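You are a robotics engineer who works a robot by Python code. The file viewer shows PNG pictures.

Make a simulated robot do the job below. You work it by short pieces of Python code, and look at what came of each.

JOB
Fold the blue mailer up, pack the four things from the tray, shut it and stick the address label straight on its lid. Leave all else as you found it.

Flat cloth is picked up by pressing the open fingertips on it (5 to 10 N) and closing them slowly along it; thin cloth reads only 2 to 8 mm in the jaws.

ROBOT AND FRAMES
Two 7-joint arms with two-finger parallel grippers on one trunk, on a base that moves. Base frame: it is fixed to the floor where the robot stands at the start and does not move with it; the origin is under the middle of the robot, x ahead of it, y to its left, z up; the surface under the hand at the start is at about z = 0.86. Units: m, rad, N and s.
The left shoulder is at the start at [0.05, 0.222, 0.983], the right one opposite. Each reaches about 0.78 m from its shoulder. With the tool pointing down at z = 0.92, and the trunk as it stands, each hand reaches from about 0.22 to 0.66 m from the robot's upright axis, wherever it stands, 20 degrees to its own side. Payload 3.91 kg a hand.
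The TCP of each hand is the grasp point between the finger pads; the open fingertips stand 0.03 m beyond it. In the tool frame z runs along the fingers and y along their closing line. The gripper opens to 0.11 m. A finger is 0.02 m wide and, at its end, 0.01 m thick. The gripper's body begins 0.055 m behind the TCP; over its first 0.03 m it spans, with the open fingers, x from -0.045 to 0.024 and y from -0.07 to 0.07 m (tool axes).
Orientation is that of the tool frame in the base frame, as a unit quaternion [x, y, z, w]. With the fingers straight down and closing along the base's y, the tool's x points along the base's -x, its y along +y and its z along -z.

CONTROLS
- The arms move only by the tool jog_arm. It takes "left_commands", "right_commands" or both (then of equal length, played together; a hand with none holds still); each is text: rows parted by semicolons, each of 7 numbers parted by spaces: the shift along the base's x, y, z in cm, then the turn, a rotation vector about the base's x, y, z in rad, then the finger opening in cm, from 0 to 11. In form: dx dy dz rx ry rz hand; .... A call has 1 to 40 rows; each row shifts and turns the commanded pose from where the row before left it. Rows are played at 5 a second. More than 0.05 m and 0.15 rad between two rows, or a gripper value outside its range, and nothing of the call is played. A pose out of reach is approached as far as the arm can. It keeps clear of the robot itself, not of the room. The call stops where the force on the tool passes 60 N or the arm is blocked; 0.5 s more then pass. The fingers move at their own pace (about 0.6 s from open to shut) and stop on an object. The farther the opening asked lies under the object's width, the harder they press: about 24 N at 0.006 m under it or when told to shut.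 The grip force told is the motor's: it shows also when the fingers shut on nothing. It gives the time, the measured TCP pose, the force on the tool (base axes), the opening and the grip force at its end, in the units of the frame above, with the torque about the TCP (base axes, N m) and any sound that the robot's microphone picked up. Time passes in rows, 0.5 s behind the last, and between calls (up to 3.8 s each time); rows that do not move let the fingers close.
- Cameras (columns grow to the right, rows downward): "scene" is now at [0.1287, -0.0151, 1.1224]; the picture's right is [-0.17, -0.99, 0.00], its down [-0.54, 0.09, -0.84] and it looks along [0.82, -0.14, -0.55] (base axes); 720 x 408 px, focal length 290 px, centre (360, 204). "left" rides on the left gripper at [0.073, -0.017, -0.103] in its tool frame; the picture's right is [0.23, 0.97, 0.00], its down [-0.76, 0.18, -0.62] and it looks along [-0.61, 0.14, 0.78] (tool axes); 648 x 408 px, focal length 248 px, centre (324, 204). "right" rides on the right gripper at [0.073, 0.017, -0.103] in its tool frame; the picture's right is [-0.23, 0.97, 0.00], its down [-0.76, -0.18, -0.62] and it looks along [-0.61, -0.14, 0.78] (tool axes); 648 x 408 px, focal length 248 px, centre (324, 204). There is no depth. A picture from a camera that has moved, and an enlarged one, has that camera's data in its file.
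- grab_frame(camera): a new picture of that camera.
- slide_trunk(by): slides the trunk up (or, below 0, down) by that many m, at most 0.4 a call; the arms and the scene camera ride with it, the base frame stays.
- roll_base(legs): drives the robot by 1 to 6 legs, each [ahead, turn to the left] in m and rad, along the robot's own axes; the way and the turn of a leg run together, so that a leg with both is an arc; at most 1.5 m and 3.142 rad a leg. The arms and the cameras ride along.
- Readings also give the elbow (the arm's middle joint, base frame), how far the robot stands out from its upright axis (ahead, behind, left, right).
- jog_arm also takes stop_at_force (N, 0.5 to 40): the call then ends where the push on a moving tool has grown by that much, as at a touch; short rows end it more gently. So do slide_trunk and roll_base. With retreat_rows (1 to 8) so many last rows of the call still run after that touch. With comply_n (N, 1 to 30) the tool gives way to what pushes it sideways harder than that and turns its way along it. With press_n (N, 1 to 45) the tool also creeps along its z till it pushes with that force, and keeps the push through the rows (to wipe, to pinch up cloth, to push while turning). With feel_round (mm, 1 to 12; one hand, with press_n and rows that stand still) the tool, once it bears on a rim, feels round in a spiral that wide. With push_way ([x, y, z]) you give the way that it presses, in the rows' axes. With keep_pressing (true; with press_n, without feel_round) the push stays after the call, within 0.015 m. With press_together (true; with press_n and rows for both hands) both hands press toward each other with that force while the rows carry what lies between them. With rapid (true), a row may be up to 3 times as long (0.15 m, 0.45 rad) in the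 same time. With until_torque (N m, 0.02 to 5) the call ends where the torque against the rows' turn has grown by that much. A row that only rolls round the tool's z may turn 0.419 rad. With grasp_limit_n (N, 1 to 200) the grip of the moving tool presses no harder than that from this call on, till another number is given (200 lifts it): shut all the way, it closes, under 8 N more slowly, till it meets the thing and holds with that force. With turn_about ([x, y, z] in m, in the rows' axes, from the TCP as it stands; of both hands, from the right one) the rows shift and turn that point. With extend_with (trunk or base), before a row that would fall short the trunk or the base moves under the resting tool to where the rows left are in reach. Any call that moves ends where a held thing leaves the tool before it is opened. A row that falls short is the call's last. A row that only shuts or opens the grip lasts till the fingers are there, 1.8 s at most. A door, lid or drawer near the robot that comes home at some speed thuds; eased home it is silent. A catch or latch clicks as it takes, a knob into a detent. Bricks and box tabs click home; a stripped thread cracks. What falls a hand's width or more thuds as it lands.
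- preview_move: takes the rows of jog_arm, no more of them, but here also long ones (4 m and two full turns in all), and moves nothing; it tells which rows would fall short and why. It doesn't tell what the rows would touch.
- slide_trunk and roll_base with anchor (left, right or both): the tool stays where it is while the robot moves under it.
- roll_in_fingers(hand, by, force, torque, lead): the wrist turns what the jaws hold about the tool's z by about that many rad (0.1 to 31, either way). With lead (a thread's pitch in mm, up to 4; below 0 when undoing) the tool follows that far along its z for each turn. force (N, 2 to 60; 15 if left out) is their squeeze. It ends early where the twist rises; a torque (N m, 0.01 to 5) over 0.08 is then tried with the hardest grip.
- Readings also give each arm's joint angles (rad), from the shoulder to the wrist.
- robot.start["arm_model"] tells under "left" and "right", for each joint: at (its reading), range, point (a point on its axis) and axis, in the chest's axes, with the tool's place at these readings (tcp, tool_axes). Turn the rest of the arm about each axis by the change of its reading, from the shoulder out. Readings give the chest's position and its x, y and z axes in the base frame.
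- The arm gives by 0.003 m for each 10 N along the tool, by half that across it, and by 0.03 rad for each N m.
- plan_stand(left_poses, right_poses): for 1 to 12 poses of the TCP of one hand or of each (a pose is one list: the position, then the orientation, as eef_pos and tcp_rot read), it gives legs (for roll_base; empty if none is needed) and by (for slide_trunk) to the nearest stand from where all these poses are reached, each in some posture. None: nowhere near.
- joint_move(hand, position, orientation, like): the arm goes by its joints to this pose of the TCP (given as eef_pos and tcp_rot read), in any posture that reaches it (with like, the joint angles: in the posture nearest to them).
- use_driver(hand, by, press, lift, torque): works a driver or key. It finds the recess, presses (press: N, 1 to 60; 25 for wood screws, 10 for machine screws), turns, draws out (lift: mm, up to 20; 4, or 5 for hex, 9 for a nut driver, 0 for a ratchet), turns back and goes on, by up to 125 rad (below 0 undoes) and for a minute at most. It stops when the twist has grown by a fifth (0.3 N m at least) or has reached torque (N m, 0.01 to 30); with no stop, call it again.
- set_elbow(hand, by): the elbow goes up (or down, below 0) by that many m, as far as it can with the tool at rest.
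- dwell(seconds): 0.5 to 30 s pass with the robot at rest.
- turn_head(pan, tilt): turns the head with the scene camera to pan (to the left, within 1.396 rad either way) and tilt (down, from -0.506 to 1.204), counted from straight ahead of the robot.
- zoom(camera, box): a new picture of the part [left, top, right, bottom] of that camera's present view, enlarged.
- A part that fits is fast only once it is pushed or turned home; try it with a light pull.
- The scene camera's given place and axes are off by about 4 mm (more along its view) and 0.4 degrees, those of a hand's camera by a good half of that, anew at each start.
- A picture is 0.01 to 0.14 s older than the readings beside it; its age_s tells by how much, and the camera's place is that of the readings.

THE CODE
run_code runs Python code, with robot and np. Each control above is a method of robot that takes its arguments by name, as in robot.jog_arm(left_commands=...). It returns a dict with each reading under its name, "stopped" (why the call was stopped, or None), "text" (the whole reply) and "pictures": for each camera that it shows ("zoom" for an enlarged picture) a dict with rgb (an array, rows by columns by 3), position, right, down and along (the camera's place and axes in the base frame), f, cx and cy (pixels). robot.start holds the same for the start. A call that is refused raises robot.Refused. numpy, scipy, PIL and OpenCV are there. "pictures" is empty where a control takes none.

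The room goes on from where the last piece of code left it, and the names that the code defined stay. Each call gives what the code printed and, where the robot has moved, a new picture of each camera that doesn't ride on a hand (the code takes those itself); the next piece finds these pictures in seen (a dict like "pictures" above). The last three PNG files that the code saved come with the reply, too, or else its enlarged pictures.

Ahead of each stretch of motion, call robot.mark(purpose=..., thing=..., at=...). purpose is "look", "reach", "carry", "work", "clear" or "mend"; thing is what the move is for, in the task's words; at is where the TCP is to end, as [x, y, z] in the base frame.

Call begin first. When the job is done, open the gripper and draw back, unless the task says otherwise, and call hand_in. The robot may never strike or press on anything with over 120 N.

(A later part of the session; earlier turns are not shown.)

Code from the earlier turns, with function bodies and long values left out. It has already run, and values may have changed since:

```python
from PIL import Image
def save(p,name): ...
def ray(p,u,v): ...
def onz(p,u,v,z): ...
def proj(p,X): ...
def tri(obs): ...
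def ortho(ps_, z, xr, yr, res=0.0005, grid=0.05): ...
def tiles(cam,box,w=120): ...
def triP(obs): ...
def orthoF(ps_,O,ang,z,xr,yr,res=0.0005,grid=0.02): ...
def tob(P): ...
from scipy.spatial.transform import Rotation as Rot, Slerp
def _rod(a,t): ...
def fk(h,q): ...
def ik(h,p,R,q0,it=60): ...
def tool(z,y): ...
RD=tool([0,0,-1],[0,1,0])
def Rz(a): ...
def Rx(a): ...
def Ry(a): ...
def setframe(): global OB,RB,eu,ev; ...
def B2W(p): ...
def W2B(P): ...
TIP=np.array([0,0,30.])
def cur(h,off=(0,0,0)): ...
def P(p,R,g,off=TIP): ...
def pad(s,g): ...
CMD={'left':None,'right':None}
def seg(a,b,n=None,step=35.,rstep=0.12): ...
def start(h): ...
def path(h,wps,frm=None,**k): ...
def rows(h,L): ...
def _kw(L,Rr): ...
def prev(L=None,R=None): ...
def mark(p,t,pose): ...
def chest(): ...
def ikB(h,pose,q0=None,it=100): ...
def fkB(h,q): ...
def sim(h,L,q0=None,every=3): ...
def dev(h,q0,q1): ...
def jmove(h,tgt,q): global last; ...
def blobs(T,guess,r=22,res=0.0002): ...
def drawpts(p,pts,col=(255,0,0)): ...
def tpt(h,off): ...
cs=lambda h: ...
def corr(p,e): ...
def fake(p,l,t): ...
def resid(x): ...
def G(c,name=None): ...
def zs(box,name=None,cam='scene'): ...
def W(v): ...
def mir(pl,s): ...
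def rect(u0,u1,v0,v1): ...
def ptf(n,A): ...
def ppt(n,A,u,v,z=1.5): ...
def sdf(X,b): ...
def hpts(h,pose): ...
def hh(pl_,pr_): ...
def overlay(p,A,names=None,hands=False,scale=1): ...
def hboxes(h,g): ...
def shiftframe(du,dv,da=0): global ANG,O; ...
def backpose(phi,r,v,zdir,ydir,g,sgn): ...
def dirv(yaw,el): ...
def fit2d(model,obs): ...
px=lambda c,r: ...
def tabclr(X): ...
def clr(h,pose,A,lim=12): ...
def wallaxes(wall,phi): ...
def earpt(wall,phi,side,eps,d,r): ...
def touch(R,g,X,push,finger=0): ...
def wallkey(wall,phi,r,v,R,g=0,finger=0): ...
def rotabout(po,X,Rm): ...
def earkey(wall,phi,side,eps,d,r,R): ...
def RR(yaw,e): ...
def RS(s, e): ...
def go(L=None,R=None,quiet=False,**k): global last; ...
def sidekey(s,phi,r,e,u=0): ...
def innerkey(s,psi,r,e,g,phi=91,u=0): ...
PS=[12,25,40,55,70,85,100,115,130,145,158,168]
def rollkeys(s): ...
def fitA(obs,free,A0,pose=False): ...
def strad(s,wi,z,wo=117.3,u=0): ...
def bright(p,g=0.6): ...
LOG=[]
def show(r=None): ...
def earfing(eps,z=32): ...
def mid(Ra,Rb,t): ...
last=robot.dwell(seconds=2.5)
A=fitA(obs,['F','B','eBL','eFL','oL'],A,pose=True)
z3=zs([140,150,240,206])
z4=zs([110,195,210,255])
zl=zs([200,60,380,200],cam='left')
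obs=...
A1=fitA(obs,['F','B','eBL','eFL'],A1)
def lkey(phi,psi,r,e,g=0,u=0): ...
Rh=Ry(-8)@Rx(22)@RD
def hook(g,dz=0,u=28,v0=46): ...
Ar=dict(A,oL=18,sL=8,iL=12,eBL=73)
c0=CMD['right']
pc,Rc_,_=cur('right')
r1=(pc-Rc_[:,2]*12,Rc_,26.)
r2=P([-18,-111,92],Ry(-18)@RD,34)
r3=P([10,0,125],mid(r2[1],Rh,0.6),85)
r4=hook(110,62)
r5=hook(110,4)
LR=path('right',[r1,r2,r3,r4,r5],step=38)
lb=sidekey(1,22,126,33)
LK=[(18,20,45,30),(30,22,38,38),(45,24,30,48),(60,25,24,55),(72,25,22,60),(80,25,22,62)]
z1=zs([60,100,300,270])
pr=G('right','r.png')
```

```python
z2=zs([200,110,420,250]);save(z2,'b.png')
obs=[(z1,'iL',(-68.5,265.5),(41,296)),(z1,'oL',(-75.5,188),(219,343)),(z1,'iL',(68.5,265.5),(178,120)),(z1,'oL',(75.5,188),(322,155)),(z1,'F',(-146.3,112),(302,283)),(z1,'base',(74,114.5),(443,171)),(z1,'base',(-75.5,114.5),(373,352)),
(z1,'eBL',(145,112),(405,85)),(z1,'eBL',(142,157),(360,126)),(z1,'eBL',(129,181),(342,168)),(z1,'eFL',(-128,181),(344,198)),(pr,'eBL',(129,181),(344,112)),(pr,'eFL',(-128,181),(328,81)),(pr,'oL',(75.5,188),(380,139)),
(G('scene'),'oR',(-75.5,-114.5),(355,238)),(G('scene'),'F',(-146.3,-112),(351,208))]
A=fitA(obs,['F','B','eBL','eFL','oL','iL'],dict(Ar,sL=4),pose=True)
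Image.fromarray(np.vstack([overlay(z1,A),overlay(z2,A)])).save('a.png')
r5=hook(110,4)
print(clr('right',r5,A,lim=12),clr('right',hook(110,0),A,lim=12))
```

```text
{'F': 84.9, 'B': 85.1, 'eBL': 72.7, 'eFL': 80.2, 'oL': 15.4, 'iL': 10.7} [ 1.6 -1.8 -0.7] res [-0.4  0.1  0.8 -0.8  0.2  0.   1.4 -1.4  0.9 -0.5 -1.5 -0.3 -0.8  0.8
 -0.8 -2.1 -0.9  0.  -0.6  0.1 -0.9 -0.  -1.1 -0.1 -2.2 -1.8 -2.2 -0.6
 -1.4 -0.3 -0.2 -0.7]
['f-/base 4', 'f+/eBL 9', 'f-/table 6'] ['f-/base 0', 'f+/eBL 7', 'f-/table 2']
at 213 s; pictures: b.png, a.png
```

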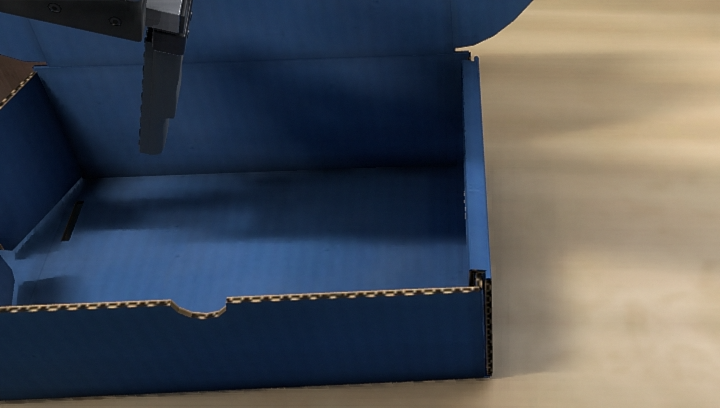

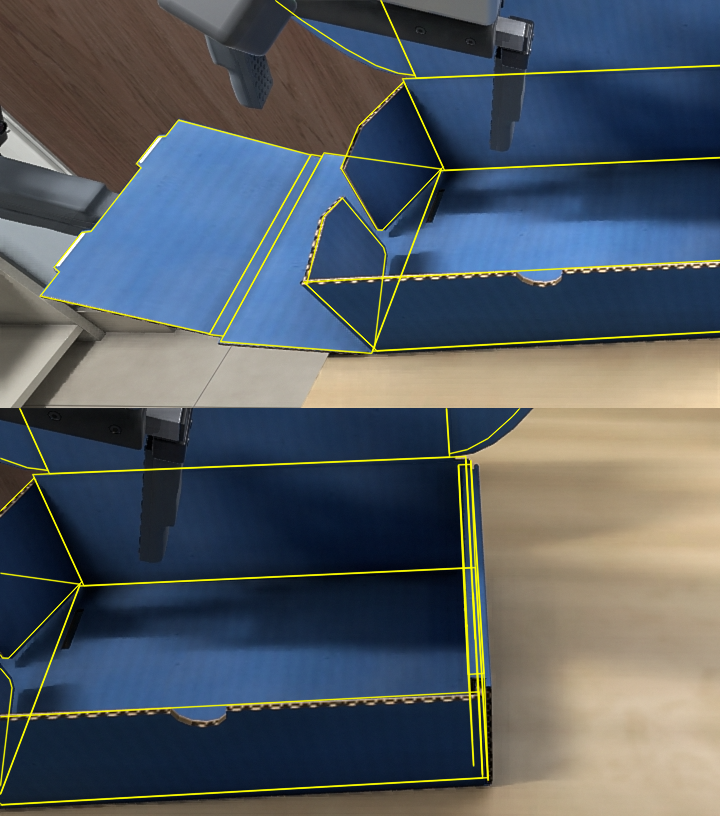

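```python
mark('mend','back-left ear of the mailer',hook(66))
go(R=path('right',[hook(110,25),hook(110,6),hook(110,0),hook(110,-3)],step=38),quiet=True)
CMD['right']=hook(110,-3)
go(R=[hook(g,-3) for g in(101,92,83,74,66,66,66)],press_n=16,push_way=[0,0,-1],keep_pressing=True)
z1=zs([60,100,300,270]);pr=G('right')
A['eBL']=115
Image.fromarray(np.vstack([np.asarray(z1['rgb']),overlay(z1,A)])).save('a.png')
Image.fromarray(overlay(pr,A,scale=2)).save('r.png')
```

```text
left tip [-7.0, 241.0, 38.5] z [ 0.01 -0.84 -0.55] y [-0.    0.55 -0.84] g 0.1 F [ 0.2  0.5 -0.2] T [ 0.04 -0.03 -0.02] gf 18.3 q [ 1.31  1.47 -1.5   1.42  2.57 -1.44 -0.15]
right tip [24.4, 76.9, 18.8] z [ 0.14  0.37 -0.92] y [-0.06  0.93  0.37] g 64.4 F [-0.5  2.2  8.4] T [-0.22 -0.01  0.02] gf 0.1 q [ 1.55 -0.14 -1.57  1.28  1.49 -1.16  1.34]
stopped: None ['time: 215.7', 'right_still pressing with: 16']
at 216 s; pictures: scene, a.png, r.png
```

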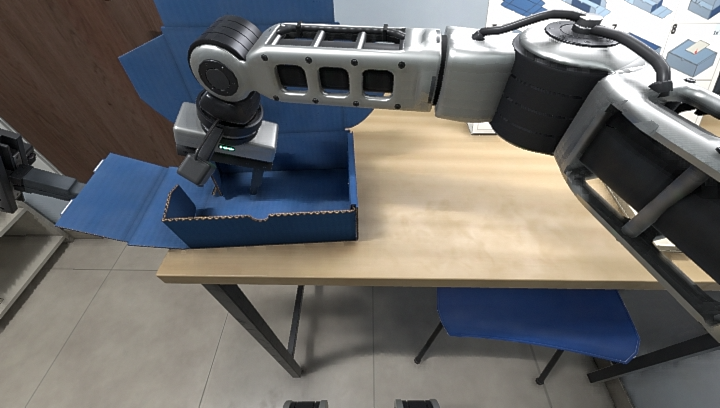

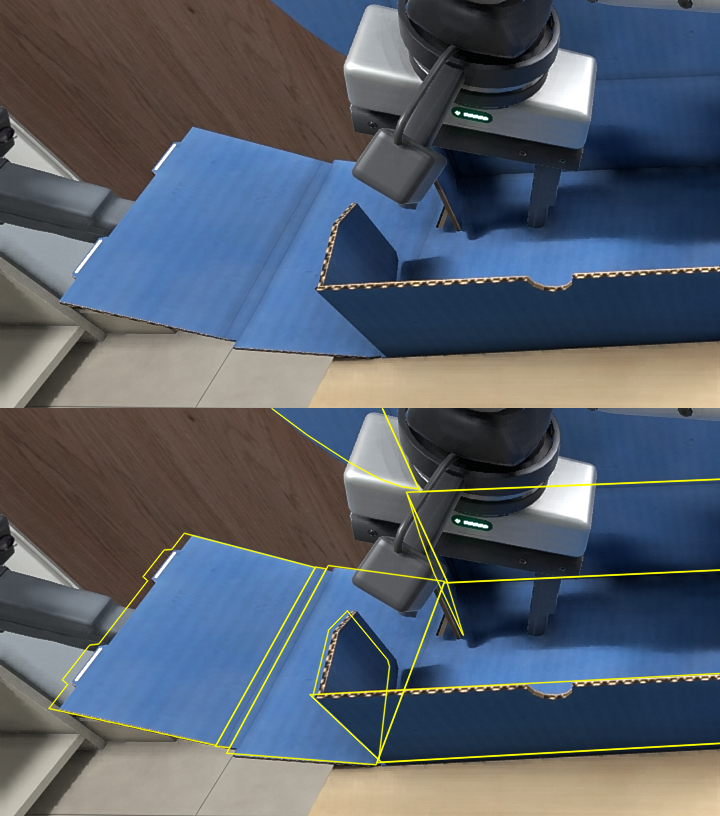

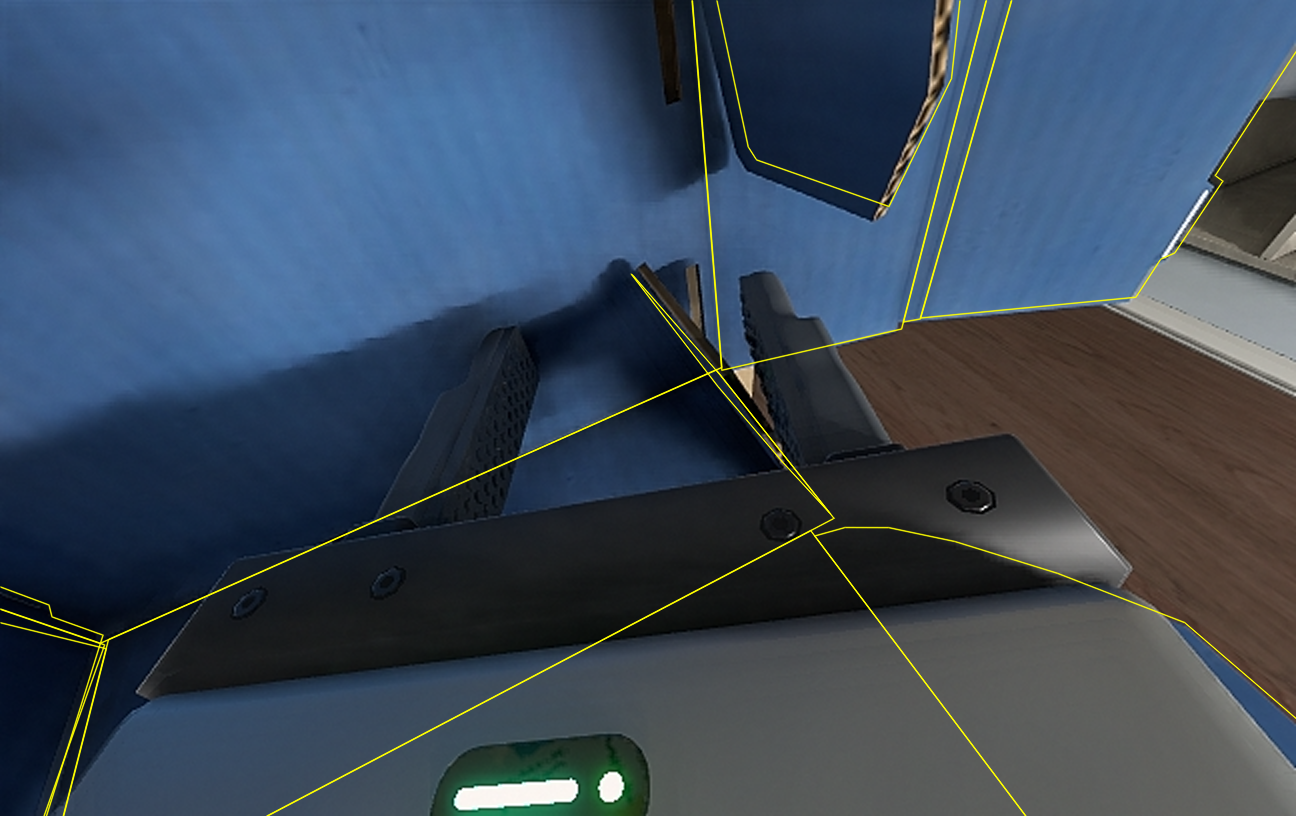

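```python
shiftframe(0.5,-2.5)
LK=[(22,16,45,33),(33,20,38,39),(45,22,30,47),(56,23,25,53)]
KK=[lkey(*k)[0] for k in LK]
mark('work','left side wall of the mailer',lkey(80,25,22,62)[0])
go(L=path('left',KK,step=14,rstep=0.09),stop_at_force=9)
z1=zs([60,100,300,270]);pr=G('right')
A.update(lkey(*LK[-1])[1])
Image.fromarray(np.vstack([np.asarray(z1['rgb']),overlay(z1,A)])).save('a.png')
Image.fromarray(overlay(pr,A,scale=2)).save('r.png')
```

```text
left tip [-1.3, 172.6, 88.8] z [ 0.  -0.6 -0.8] y [-0.   0.8 -0.6] g 0.1 F [0.  1.6 1.3] T [ 0.02 -0.01 -0.02] gf 18.1 q [ 1.51  1.4  -1.38  1.76  2.17 -1.43  0.42]
right tip [23.9, 79.3, 18.3] z [ 0.14  0.37 -0.92] y [-0.06  0.93  0.36] g 64.1 F [-0.6  2.7 15. ] T [-0.31  0.02 -0.02] gf 0.1 q [ 1.55 -0.14 -1.58  1.27  1.49 -1.16  1.34]
stopped: None ['time: 219.9', 'right_still pressing with: 16']
at 220 s; pictures: scene, a.png, r.png
```

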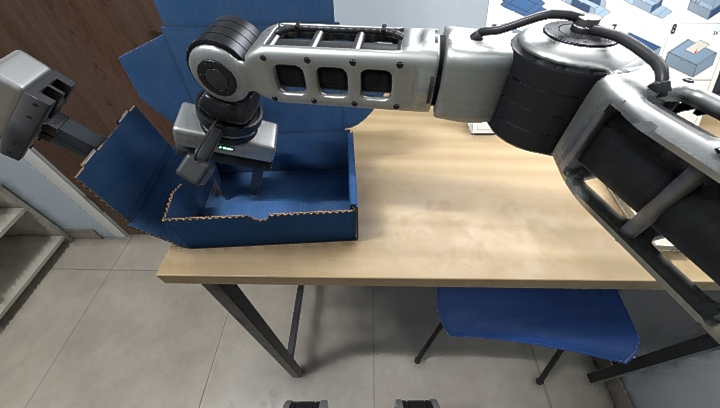

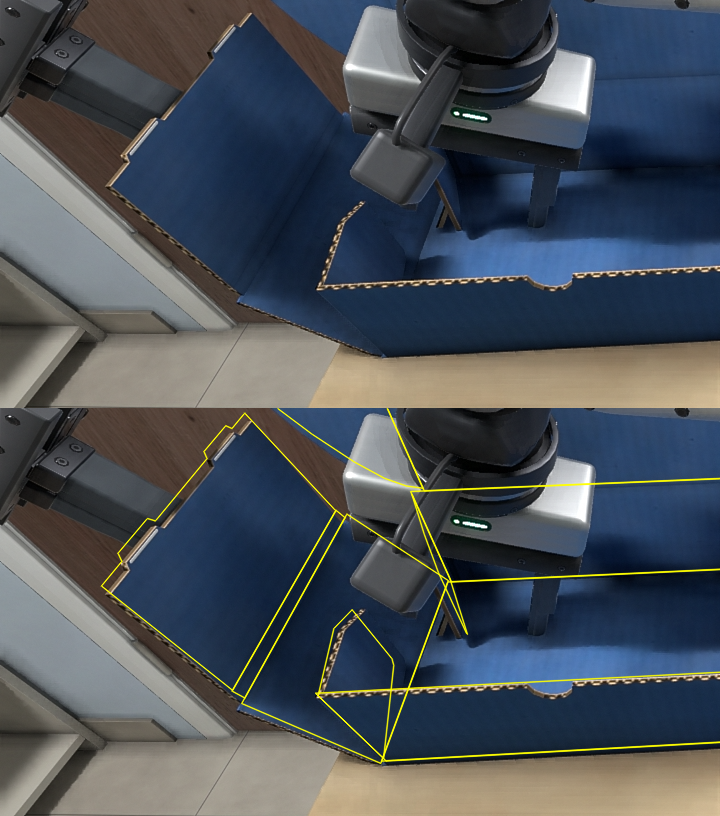

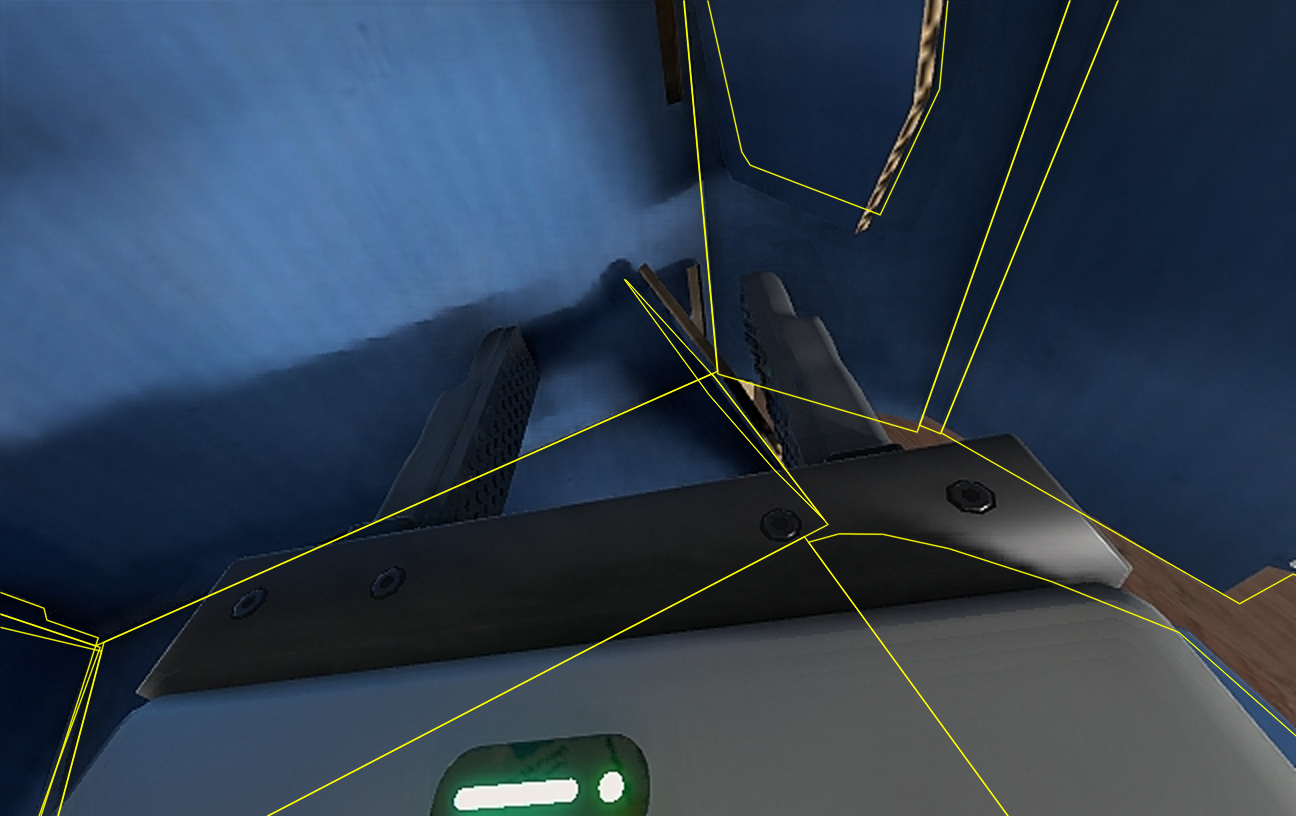

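```python
LK=[(64,25,24,56),(72,26,22,60),(80,26,22,62)]
KK=[lkey(*k)[0] for k in LK]
go(L=path('left',KK,step=12,rstep=0.09)+[KK[-1]]*6)
z1=zs([60,70,300,270]);pr=G('right')
A.update(lkey(*LK[-1])[1]);A['eFL']=88
Image.fromarray(np.vstack([np.asarray(z1['rgb']),overlay(z1,A)])).save('a.png')
Image.fromarray(overlay(pr,A,scale=2)).save('r.png')
```

```text
left off by [-1.1  2.7 -1.2]
left tip [-1.0, 133.4, 97.0] z [ 0.   -0.47 -0.88] y [-0.    0.88 -0.47] g 0.1 F [0.3 1.1 2.2] T [ 0.01  0.01 -0.01] gf 19.0 q [ 1.57  1.27 -1.36  1.87  2.02 -1.47  0.68]
right tip [23.9, 79.3, 18.3] z [ 0.14  0.37 -0.92] y [-0.06  0.93  0.36] g 64.1 F [ 0.2  1.9 15.1] T [-0.34  0.03  0.05] gf 0.1 q [ 1.55 -0.14 -1.58  1.27  1.49 -1.16  1.34]
stopped: None ['time: 222.4', 'right_still pressing with: 16']
at 222 s; pictures: scene, a.png, r.png
```

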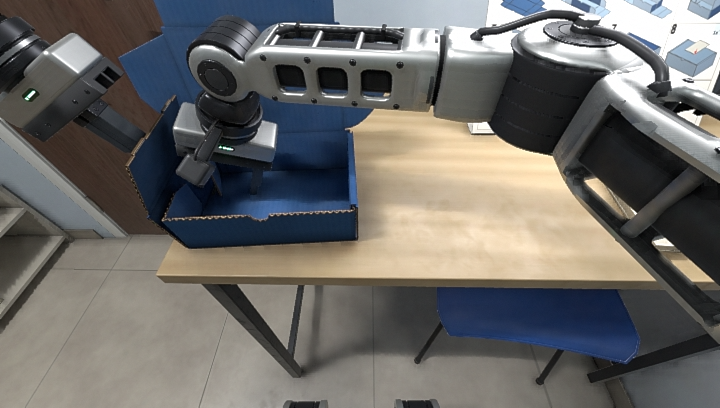

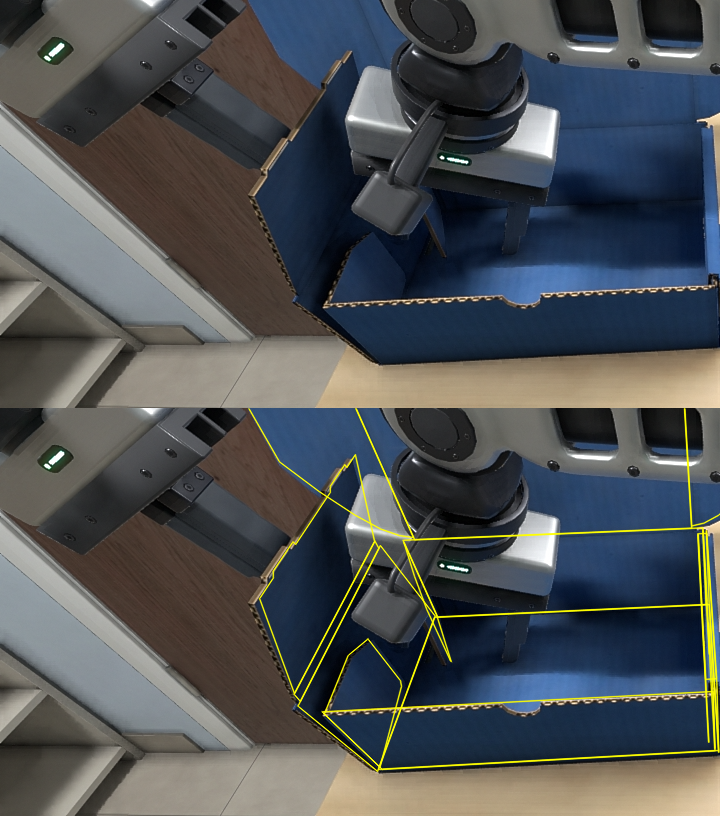

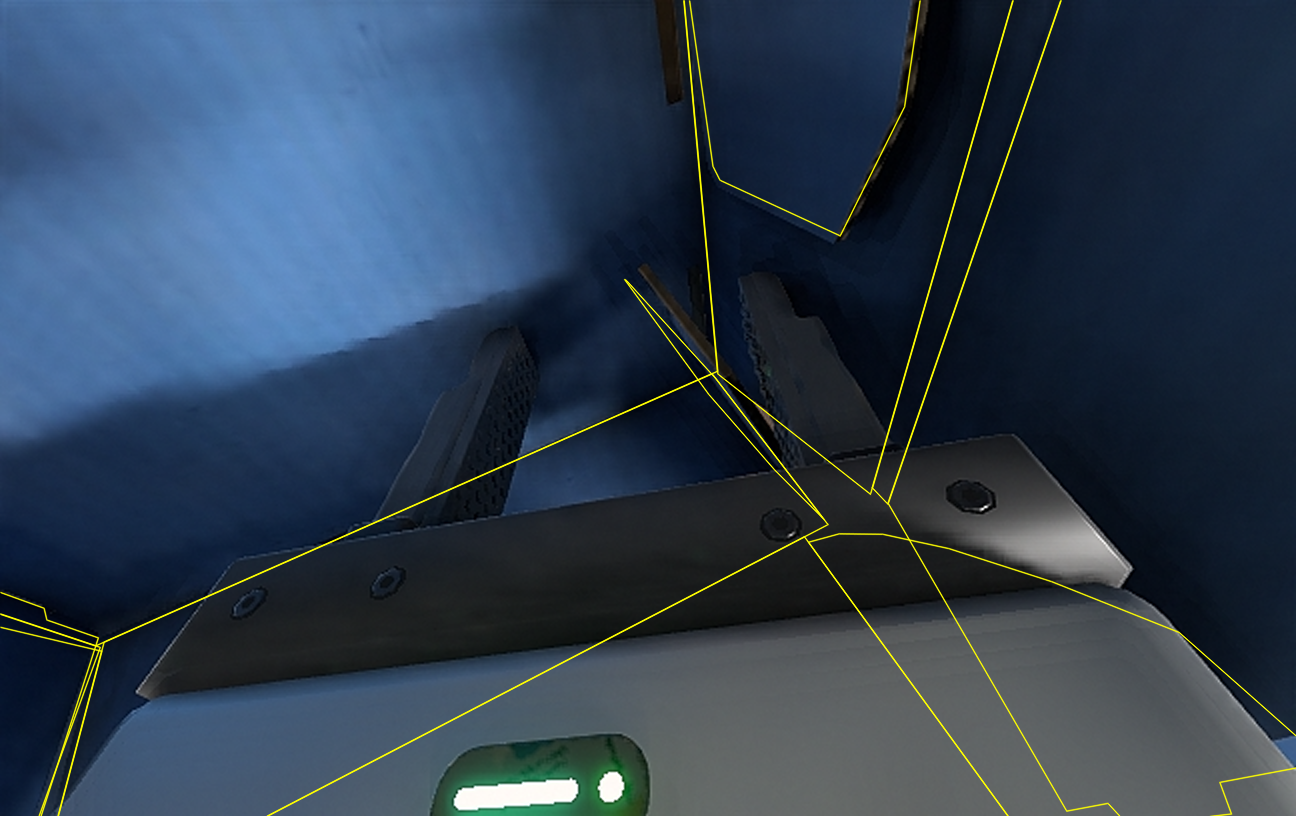

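```python
Kr,As=rollkeys(1)
hold=P([5,-58,2.7],RD,60)
Ab=dict(A,eBL=89,eFL=89)
print(clr('right',hold,Ab,lim=10))
for p,k,Aa in zip(PS,Kr,As): print(p,np.round(k[0]+k[1]@TIP),round(k[2]),np.round(k[1][:,2],2),clr('left',k,dict(Ab,**Aa),lim=5),hh(k,hold))
lb=lkey(42,15,30,47)[0]
hk=CMD['right'];print(np.round(hk[0]+hk[1]@TIP,1),np.round(hook(66)[0]+Rh@TIP,1))
q1=hook(88,3);q2=hook(92,62,v0=42);q3=P([12,15,100],mid(Rh,RD,0.5),76);q4=P([5,-52,62],RD,60);q5=P([5,-58,8],RD,60)
LR=path('right',[q1,q2,q3,q4,q5],step=38)
for w in LR: print(np.round(w[0]+w[1]@TIP),round(w[2]),clr('right',w,dict(Ab,oL=44,sL=6,iL=9,eBL=84),lim=9),hh(lb,w))
prev(R=LR)
import re
for t in LOG[-22:-8]: print(re.sub(r'\s+',' ',' | '.join(l for l in t.split('\n') if l.startswith(('time','right_eef_pos','right_ft','right_gripper','heard','right_finger')))))
```

```text
['f+/base -0', 'f-/base -0', 'f-/eFR 7', 'f-/eBR 6', 'f-/oR 9', 'body/oR 9', 'f-/sR 2', 'body/sR 3', 'f-/iR 3', 'body/iR 3', 'f+/table 3', 'f-/table 3']
12 [ -0. 112. 130.] 0 [ 0.   -0.26 -0.97] ['f-/iL 0'] (95, 'body', 'wrist')
25 [ -0. 107. 126.] 15 [ 0.   -0.26 -0.97] ['f-/iL 0'] (90, 'body', 'wrist')
40 [ -0. 105. 116.] 38 [ 0.   -0.26 -0.97] ['f-/iL -0'] (78, 'f-', 'body')
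55 [  0. 105. 103.] 62 [ 0.   -0.26 -0.97] ['f-/iL 0'] (66, 'f-', 'body')
70 [-0. 96. 91.] 65 [ 0.   -0.26 -0.97] ['f-/iL 0'] (56, 'f-', 'body')
85 [ 0. 92. 78.] 68 [ 0.   -0.21 -0.98] ['f-/iL 0'] (50, 'f-', 'body')
100 [ 0. 88. 66.] 64 [ 0.   -0.16 -0.99] ['f-/iL 1'] (48, 'f-', 'body')
115 [ 0. 88. 54.] 60 [ 0.   -0.11 -0.99] ['f+/eFL 3', 'f+/eBL 3', 'f+/oL 3', 'f-/iL 1'] (43, 'body', 'body')
130 [ 0. 91. 42.] 53 [ 0.   -0.07 -1.  ] ['f+/eFL 3', 'f+/eBL 3', 'f+/oL 3', 'f-/iL 0'] (41, 'body', 'body')
145 [ 0. 96. 33.] 43 [ 0.   -0.02 -1.  ] ['f+/eFL 3', 'f+/eBL 3', 'f+/oL 2', 'f+/sL 3', 'f-/iL 0'] (41, 'body', 'body')
158 [  0. 101.  26.] 33 [ 0. -0. -1.] ['f+/eFL 3', 'f+/eBL 3', 'f+/oL 2', 'f+/sL 3', 'f-/iL 0'] (45, 'body', 'body')
168 [  0. 106.  22.] 24 [ 0. -0. -1.] ['f+/eFL 3', 'f+/eBL 3', 'f+/oL 2', 'f+/sL 3', 'f-/iL 0'] (50, 'body', 'body')
[23.9 79.5 13.9] [26.3 76.6 19.7]
[26. 87. 27.] 88 ['f-/base 3', 'f+/eBL -2', 'f-/table 5'] (61, 'f-', 'f+')
[26. 86. 57.] 90 [] (54, 'f-', 'f+')
[26. 85. 87.] 92 [] (60, 'f-', 'f+')
[19. 50. 93.] 84 [] (95, 'f-', 'f+')
[ 12.  15. 100.] 76 [] (132, 'f-', 'f+')
[  9. -18.  81.] 68 [] (165, 'f-', 'f+')
[  5. -52.  62.] 60 [] (197, 'f-', 'body')
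[  5. -55.  35.] 60 ['f-/sR 6', 'f-/iR 6'] (193, 'f-', 'body')
[  5. -58.   8.] 60 ['f+/base 5', 'f-/base 5', 'f-/eFR 7', 'f-/eBR 6', 'f-/sR 2', 'body/sR 7', 'f-/iR 3', 'body/iR 7', 'f+/table 8', 'f-/table 8'] (192, 'f-', 'body')
preview(9): every row is in reach
time: 185.2 | right_eef_pos: [0.6109, 0.1211, 0.8975] | right_ft_force: [-2.4, -6.7, 45.5] | right_gripper_width: 0.0092 | right_finger_force: 14.3 | heard: click, click
time: 186.4 | right_eef_pos: [0.6109, 0.121, 0.8974] | right_ft_force: [-0.4, -2.5, 19.1] | right_gripper_width: 0.0093 | right_finger_force: 23.8
time: 186.4 | right_eef_pos: [0.6109, 0.121, 0.8974] | right_ft_force: [-0.4, -2.5, 19.1] | right_gripper_width: 0.0093 | right_finger_force: 23.8
time: 189.3 | right_eef_pos: [0.609, 0.1221, 0.8977] | right_ft_force: [-2.9, -1.9, 20.4] | right_gripper_width: 0.0094 | right_finger_force: 24.3
time: 194.6 | right_eef_pos: [0.609, 0.1221, 0.8977] | right_ft_force: [-3.4, -2.6, 21.1] | right_gripper_width: 0.0094 | right_finger_force: 24.0
time: 194.6 | right_eef_pos: [0.609, 0.1221, 0.8977] | right_ft_force: [-3.4, -2.6, 21.1] | right_gripper_width: 0.0094 | right_finger_force: 24.0
time: 194.6 | right_eef_pos: [0.609, 0.1221, 0.8977] | right_ft_force: [-3.4, -2.6, 21.1] | right_gripper_width: 0.0094 | right_finger_force: 24.0
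time: 198.2 | right_eef_pos: [0.6091, 0.1221, 0.8977] | right_ft_force: [-1.8, -2.1, 20.1] | right_gripper_width: 0.0094 | right_finger_force: 23.9
at 222 s; pictures: scene
```

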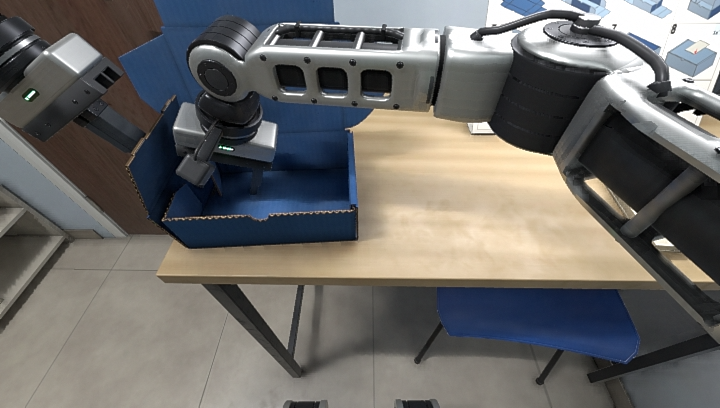

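```python
def parse(t,h):
    d={}
    for l in t.split('\n'):
        if ':' in l:
            k,v=l.split(':',1);d[k]=v.strip()
    try:
        p=np.array(eval(d[h+'_eef_pos']));R=RB.T@Rot.from_quat(eval(d[h+'_tcp_rot'])).as_matrix()
        return d['time'],np.round(W2B(p)+R@TIP,1),np.round(R[:,2],2),d[h+'_gripper_width'],np.round(RB.T@np.array(eval(d[h+'_ft_force'])),1),d[h+'_finger_force'],d.get('heard','')
    except Exception as e: return str(e)
for t in LOG[-40:-14]:
    print(parse(t,'right'));print('     L',parse(t,'left')[1:5])
```

```text
('185.2', array([  11. , -109.1,   11.4]), array([ 0.48, -0.01, -0.88]), '0.0092', array([-1.2, -7. , 45.5]), '14.3', 'click, click')
     L (array([  3.7, 132.1,  30.6]), array([ 0.,  0., -1.]), '0.0', array([1.1, 0.4, 0.5]))
('186.4', array([  11. , -109.1,   11.3]), array([ 0.48, -0.01, -0.88]), '0.0093', array([ 0. , -2.5, 19.1]), '23.8', '')
     L (array([  4.8, 132.8,  30.9]), array([ 0., -0., -1.]), '0.0', array([-0.4,  0. , -0.2]))
at 222 s; pictures: none, as the robot has not moved
```

```python
mark('work','left side wall of the mailer',lb)
go(L=path('left',[lkey(62,22,24,55)[0],lb],step=24),quiet=True)
hold=P([5,-46,2.7],RD,70)
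q1=hook(84,4,u=26,v0=48);q2=hook(88,62,u=26,v0=44);q3=P([12,15,100],mid(Rh,RD,0.5),76);q4=P([5,-42,62],RD,70);q5=P([5,-46,9],RD,70)
mark('reach','base of the mailer',hold)
go(R=path('right',[q1,q2,q3,q4,q5],step=38))
z1=zs([60,70,300,270]);pl=G('left')
A.update(oL=44,sL=6,iL=9,eBL=84,eFL=85)
Image.fromarray(np.vstack([np.asarray(z1['rgb']),overlay(z1,A)])).save('a.png')
Image.fromarray(overlay(pl,A,scale=2)).save('l.png')
```

```text
right off by [ 0.9 -2.4 -2.7]
left tip [0.1, 197.3, 74.8] z [-0.   -0.68 -0.73] y [ 0.    0.73 -0.68] g 0.1 F [ 0.2  0.8 -0.5] T [ 0.   -0.02  0.  ] gf 18.2 q [ 1.41  1.44 -1.36  1.67  2.28 -1.42  0.25]
right tip [6.1, -48.5, 6.3] z [ 0.   -0.01 -1.  ] y [-0.    1.   -0.01] g 70.6 F [0.8 0.1 0.6] T [ 0.   -0.01 -0.02] gf 0.0 q [ 1.62  0.   -1.63  1.39  1.63 -1.52  1.33]
stopped: None ['time: 226.4']
at 226 s; pictures: scene, a.png, l.png
```

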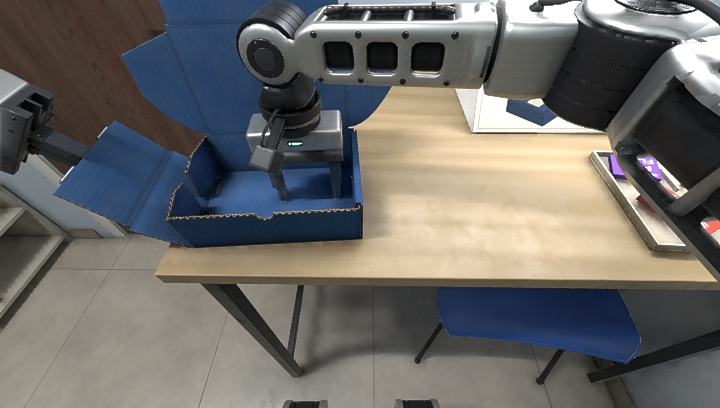

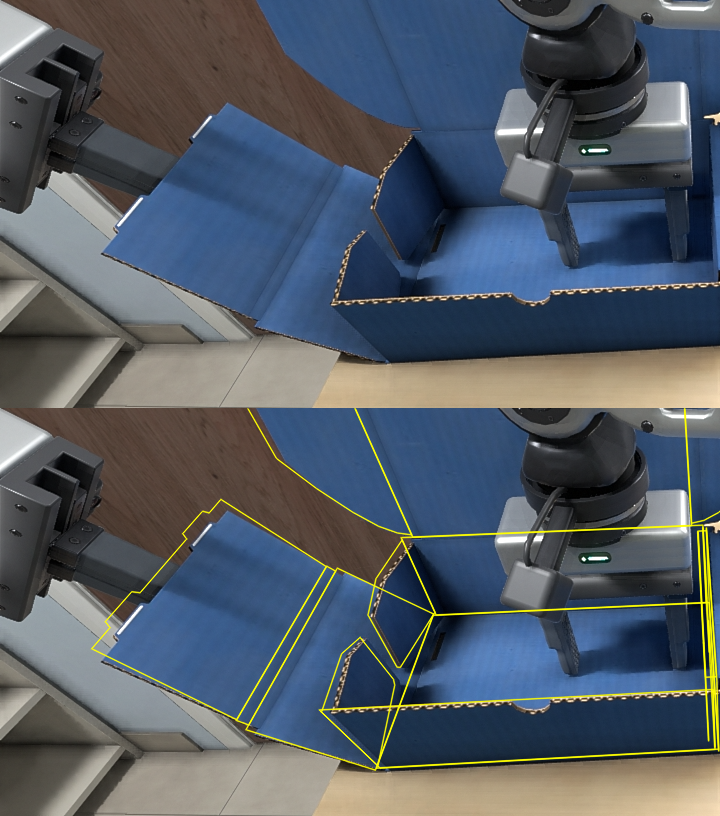

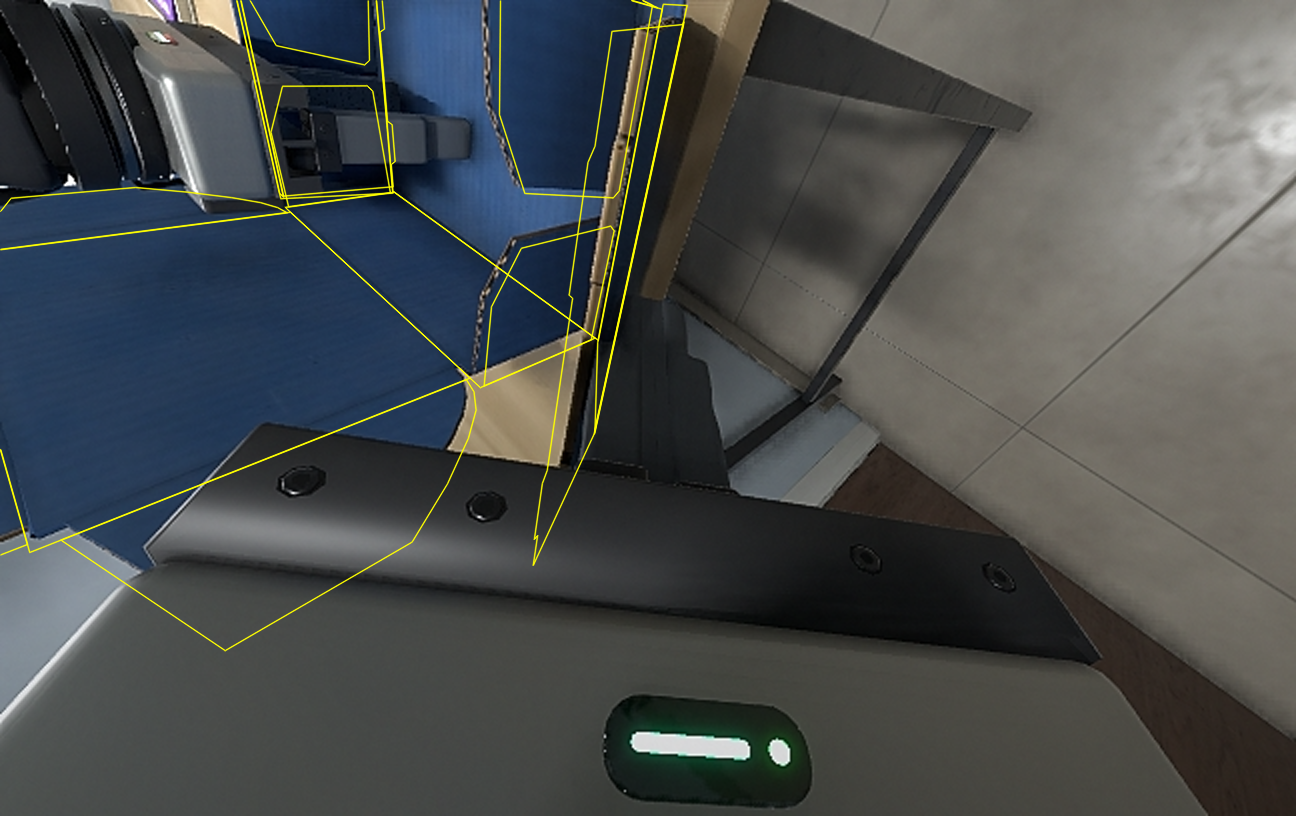

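```python
mark('work','base of the mailer',hold)
c=CMD['right'];h1=(c[0]+[0,0,-5],RD,70.);h2=(c[0]+[0,0,-11],RD,70.)
go(R=[h1,h2,h2,h2],press_n=28,keep_pressing=True)
z1=zs([110,110,260,260]);z2=zs([240,115,390,255]);pl=G('left')
Image.fromarray(np.vstack([np.asarray(z1['rgb']),np.asarray(z2['rgb'])])).save('a.png')
```

```text
left tip [-0.2, 196.5, 74.7] z [ 0.   -0.68 -0.73] y [ 0.    0.73 -0.68] g 0.1 F [-0.6 -0.2 -0.2] T [ 0.02  0.   -0.02] gf 18.3 q [ 1.41  1.44 -1.36  1.67  2.28 -1.42  0.25]
right tip [4.5, -46.7, 2.9] z [ 0.01 -0.   -1.  ] y [ 0.  1. -0.] g 69.9 F [-2.2 -5.2 32.5] T [-0.04  0.17  0.06] gf 0.0 q [ 1.61  0.   -1.63  1.39  1.62 -1.52  1.33]
stopped: None ['time: 227.4', 'right_still pressing with: 28']
at 227 s; pictures: scene, a.png
```

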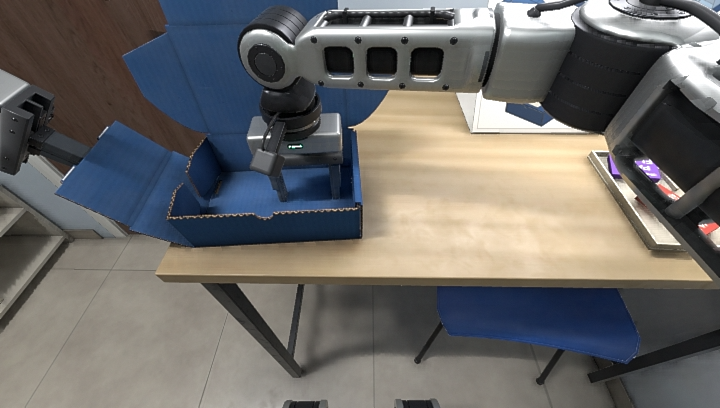

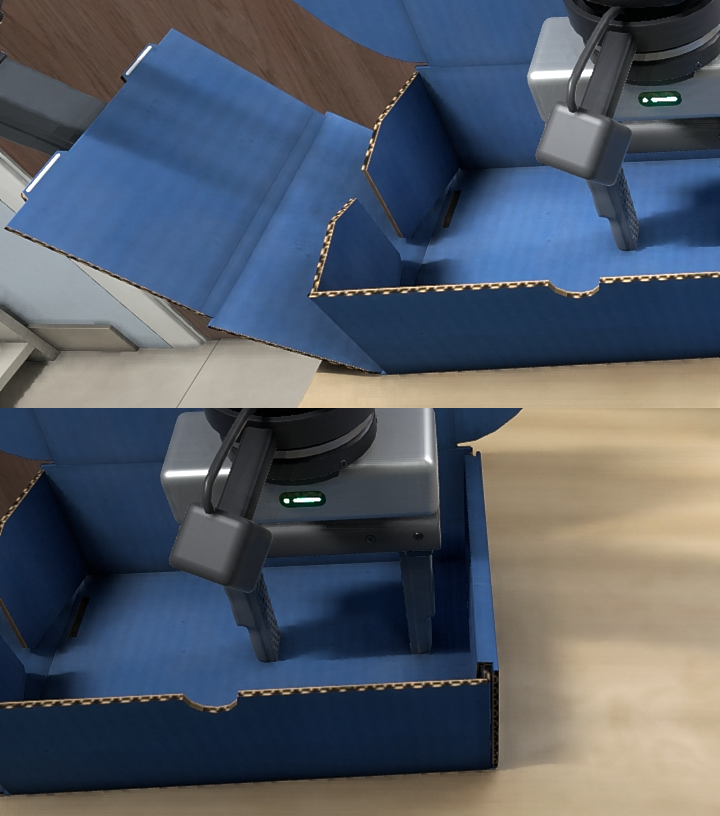

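```python
obs=[(z1,'iL',(-68.5,265.5),(6,229)),(z1,'oL',(-75.5,188),(210,326)),(z1,'iL',(68.5,265.5),(173,29)),(z1,'oL',(75.5,188),(326,112)),(z1,'F',(-146.3,112),(311,295)),(z1,'base',(74,114.5),(461,169)),(z1,'base',(-75.5,114.5),(381,373)),
(z1,'eBL',(145,112),(417,73)),(z1,'eBL',(142,157),(376,127)),(z1,'eBL',(129,181),(363,168)),(z1,'eFL',(-128,181),(355,199)),(z1,'eFL',(-141,157),(333,221)),
(z2,'oR',(-75.5,-114.5),(494,360)),(z2,'F',(-146.3,-112),(488,273)),(z2,'oR',(-75.5,-188),(495,263)),(z2,'oR',(75.5,-188),(479,45))]
A=fitA(obs,['F','B','eBL','eFL','oL','iL'],A,pose=True)
Image.fromarray(np.vstack([overlay(z1,A),overlay(z2,A)])).save('a.png')
Image.fromarray(overlay(pl,A,scale=2)).save('l.png')
show()
```

```text
{'F': 84.9, 'B': 86.8, 'eBL': 78.6, 'eFL': 81.4, 'oL': 38.4, 'iL': 10.7} [-2.1 -8.3 -0.4] res [-0.4 -0.7 -0.2  0.6 -0.2  0.   1.7  0.7 -0.1 -0.4 -1.6 -0.3  1.   0.6
  0.4 -1.4  0.3 -1.7 -0.3  2.3 -0.2 -0.1  0.2 -0.4  0.3  0.9  0.3  0.5
 -0.3 -0.2 -0.8 -1. ]
left tip [0.4, 204.7, 74.7] z [ 0.01 -0.68 -0.73] y [-0.    0.73 -0.68] g 0.1 F [-0.6 -0.2 -0.2] T [ 0.02  0.   -0.02] gf 18.3 q [ 1.41  1.44 -1.36  1.67  2.28 -1.42  0.25]
right tip [6.8, -38.3, 2.9] z [ 0.01 -0.   -1.  ] y [-0.01  1.   -0.  ] g 69.9 F [-2.2 -5.2 32.5] T [-0.04  0.17  0.06] gf 0.0 q [ 1.61  0.   -1.63  1.39  1.62 -1.52  1.33]
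stopped: None ['time: 227.4', 'right_still pressing with: 28']
at 227 s; pictures: a.png, l.png
```

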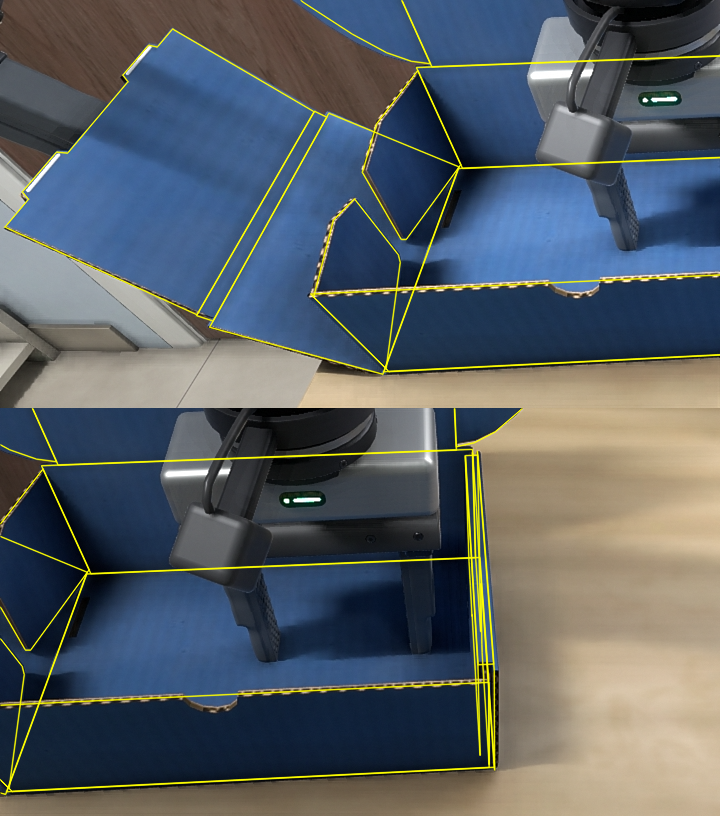

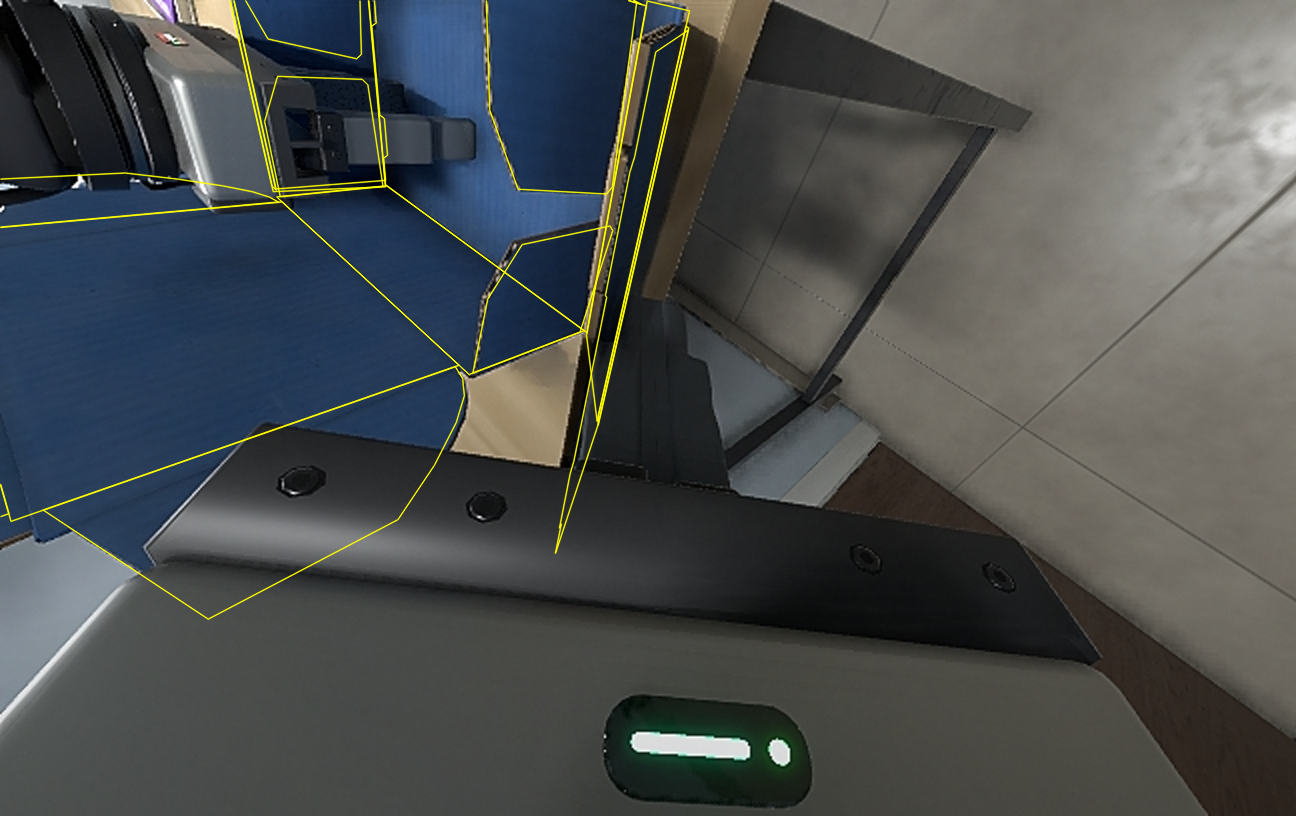

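```python
CMD['left']=cur('left')[:2]+(0.,)
LK=[(44,20,28,48),(54,23,26,53)]
KK=[lkey(*k)[0] for k in LK]
Kr,As=rollkeys(1)
mark('work','left side wall of the mailer',Kr[1])
go(L=path('left',KK,step=14,rstep=0.09),stop_at_force=8)
F=RB.T@np.array(last['left_ft_force'])
z1=zs([100,70,300,270])
A.update(lkey(*LK[-1])[1])
Image.fromarray(np.vstack([np.asarray(z1['rgb']),overlay(z1,A)])).save('a.png')
```

```text
left tip [1.2, 174.9, 86.7] z [ 0.  -0.6 -0.8] y [-0.   0.8 -0.6] g 0.1 F [0.3 0.6 0.8] T [ 0.01 -0.03 -0.01] gf 18.5 q [ 1.46  1.38 -1.33  1.76  2.16 -1.43  0.44]
right tip [6.8, -38.3, 2.9] z [ 0.01 -0.   -1.  ] y [-0.01  1.   -0.  ] g 69.9 F [-1.9 -4.5 28. ] T [-0.05  0.15  0.04] gf 0.0 q [ 1.61  0.   -1.63  1.39  1.62 -1.52  1.33]
stopped: None ['time: 229.9', 'right_still pressing with: 28']
at 230 s; pictures: scene, a.png
```

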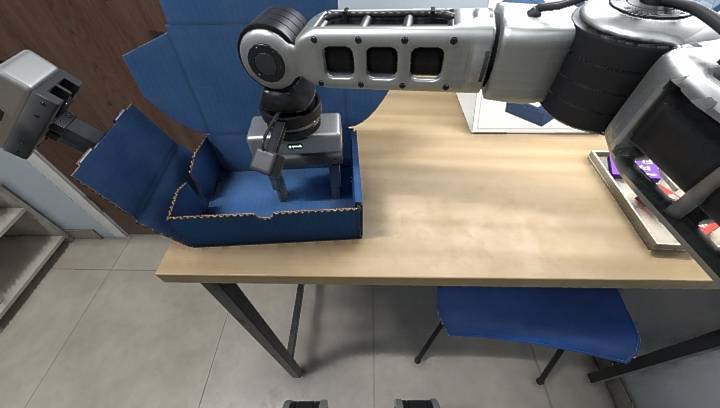

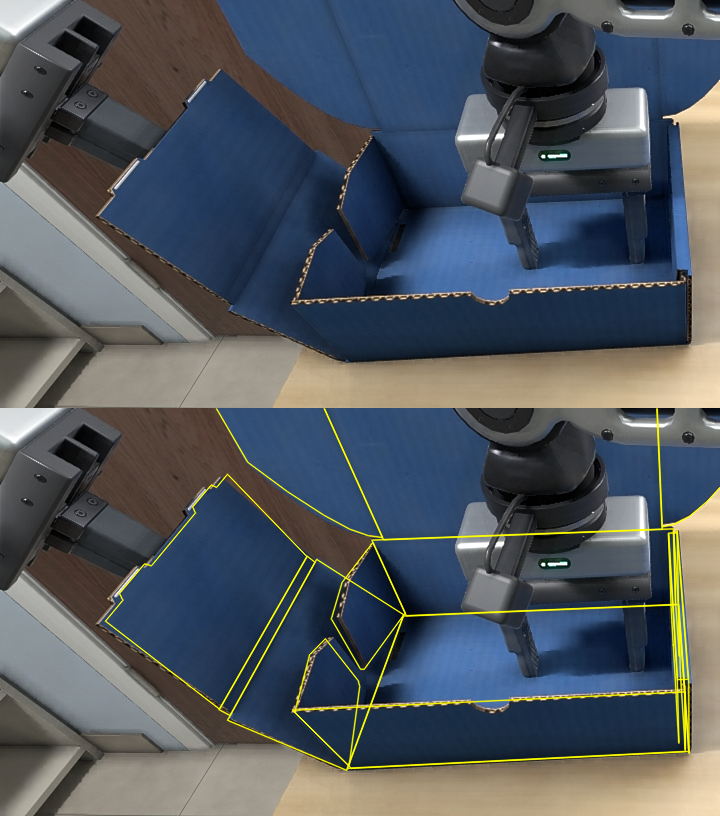

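```python
KK=[lkey(*k)[0] for k in [(66,22,34,62),(78,21,44,70),(89,22,52,75)]]
mark('work','left inner wall of the mailer',Kr[-1])
L=path('left',KK+Kr[2:8],step=16,rstep=0.09);print(len(L))
for k in Kr[7:]:print(hh(k,cur('right')))
go(L=L)
z1=zs([100,70,300,270]);pl=G('left')
A.update(As[7]);A.update(eBL=90,eFL=90)
Image.fromarray(np.vstack([np.asarray(z1['rgb']),overlay(z1,A)])).save('a.png')
Image.fromarray(overlay(pl,A,scale=2)).save('l.png')
```

```text
13
(23, 'body', 'body')
(21, 'body', 'body')
(21, 'body', 'body')
(25, 'body', 'body')
(30, 'body', 'body')
left tip [-0.4, 87.9, 53.8] z [ 0.   -0.12 -0.99] y [-0.01  0.99 -0.12] g 59.6 F [-0.1  1.4  4.2] T [-0.03 -0.03  0.02] gf 0.1 q [ 1.59  0.97 -1.44  1.96  1.7  -1.6   1.05]
right tip [6.9, -38.3, 2.9] z [ 0.01 -0.   -1.  ] y [-0.01  1.   -0.  ] g 69.9 F [-1.2 -4.7 26.4] T [0.02 0.13 0.1 ] gf 0.1 q [ 1.61  0.   -1.63  1.39  1.62 -1.52  1.33]
stopped: None ['time: 232.9', 'right_still pressing with: 28']
at 233 s; pictures: scene, a.png, l.png
```

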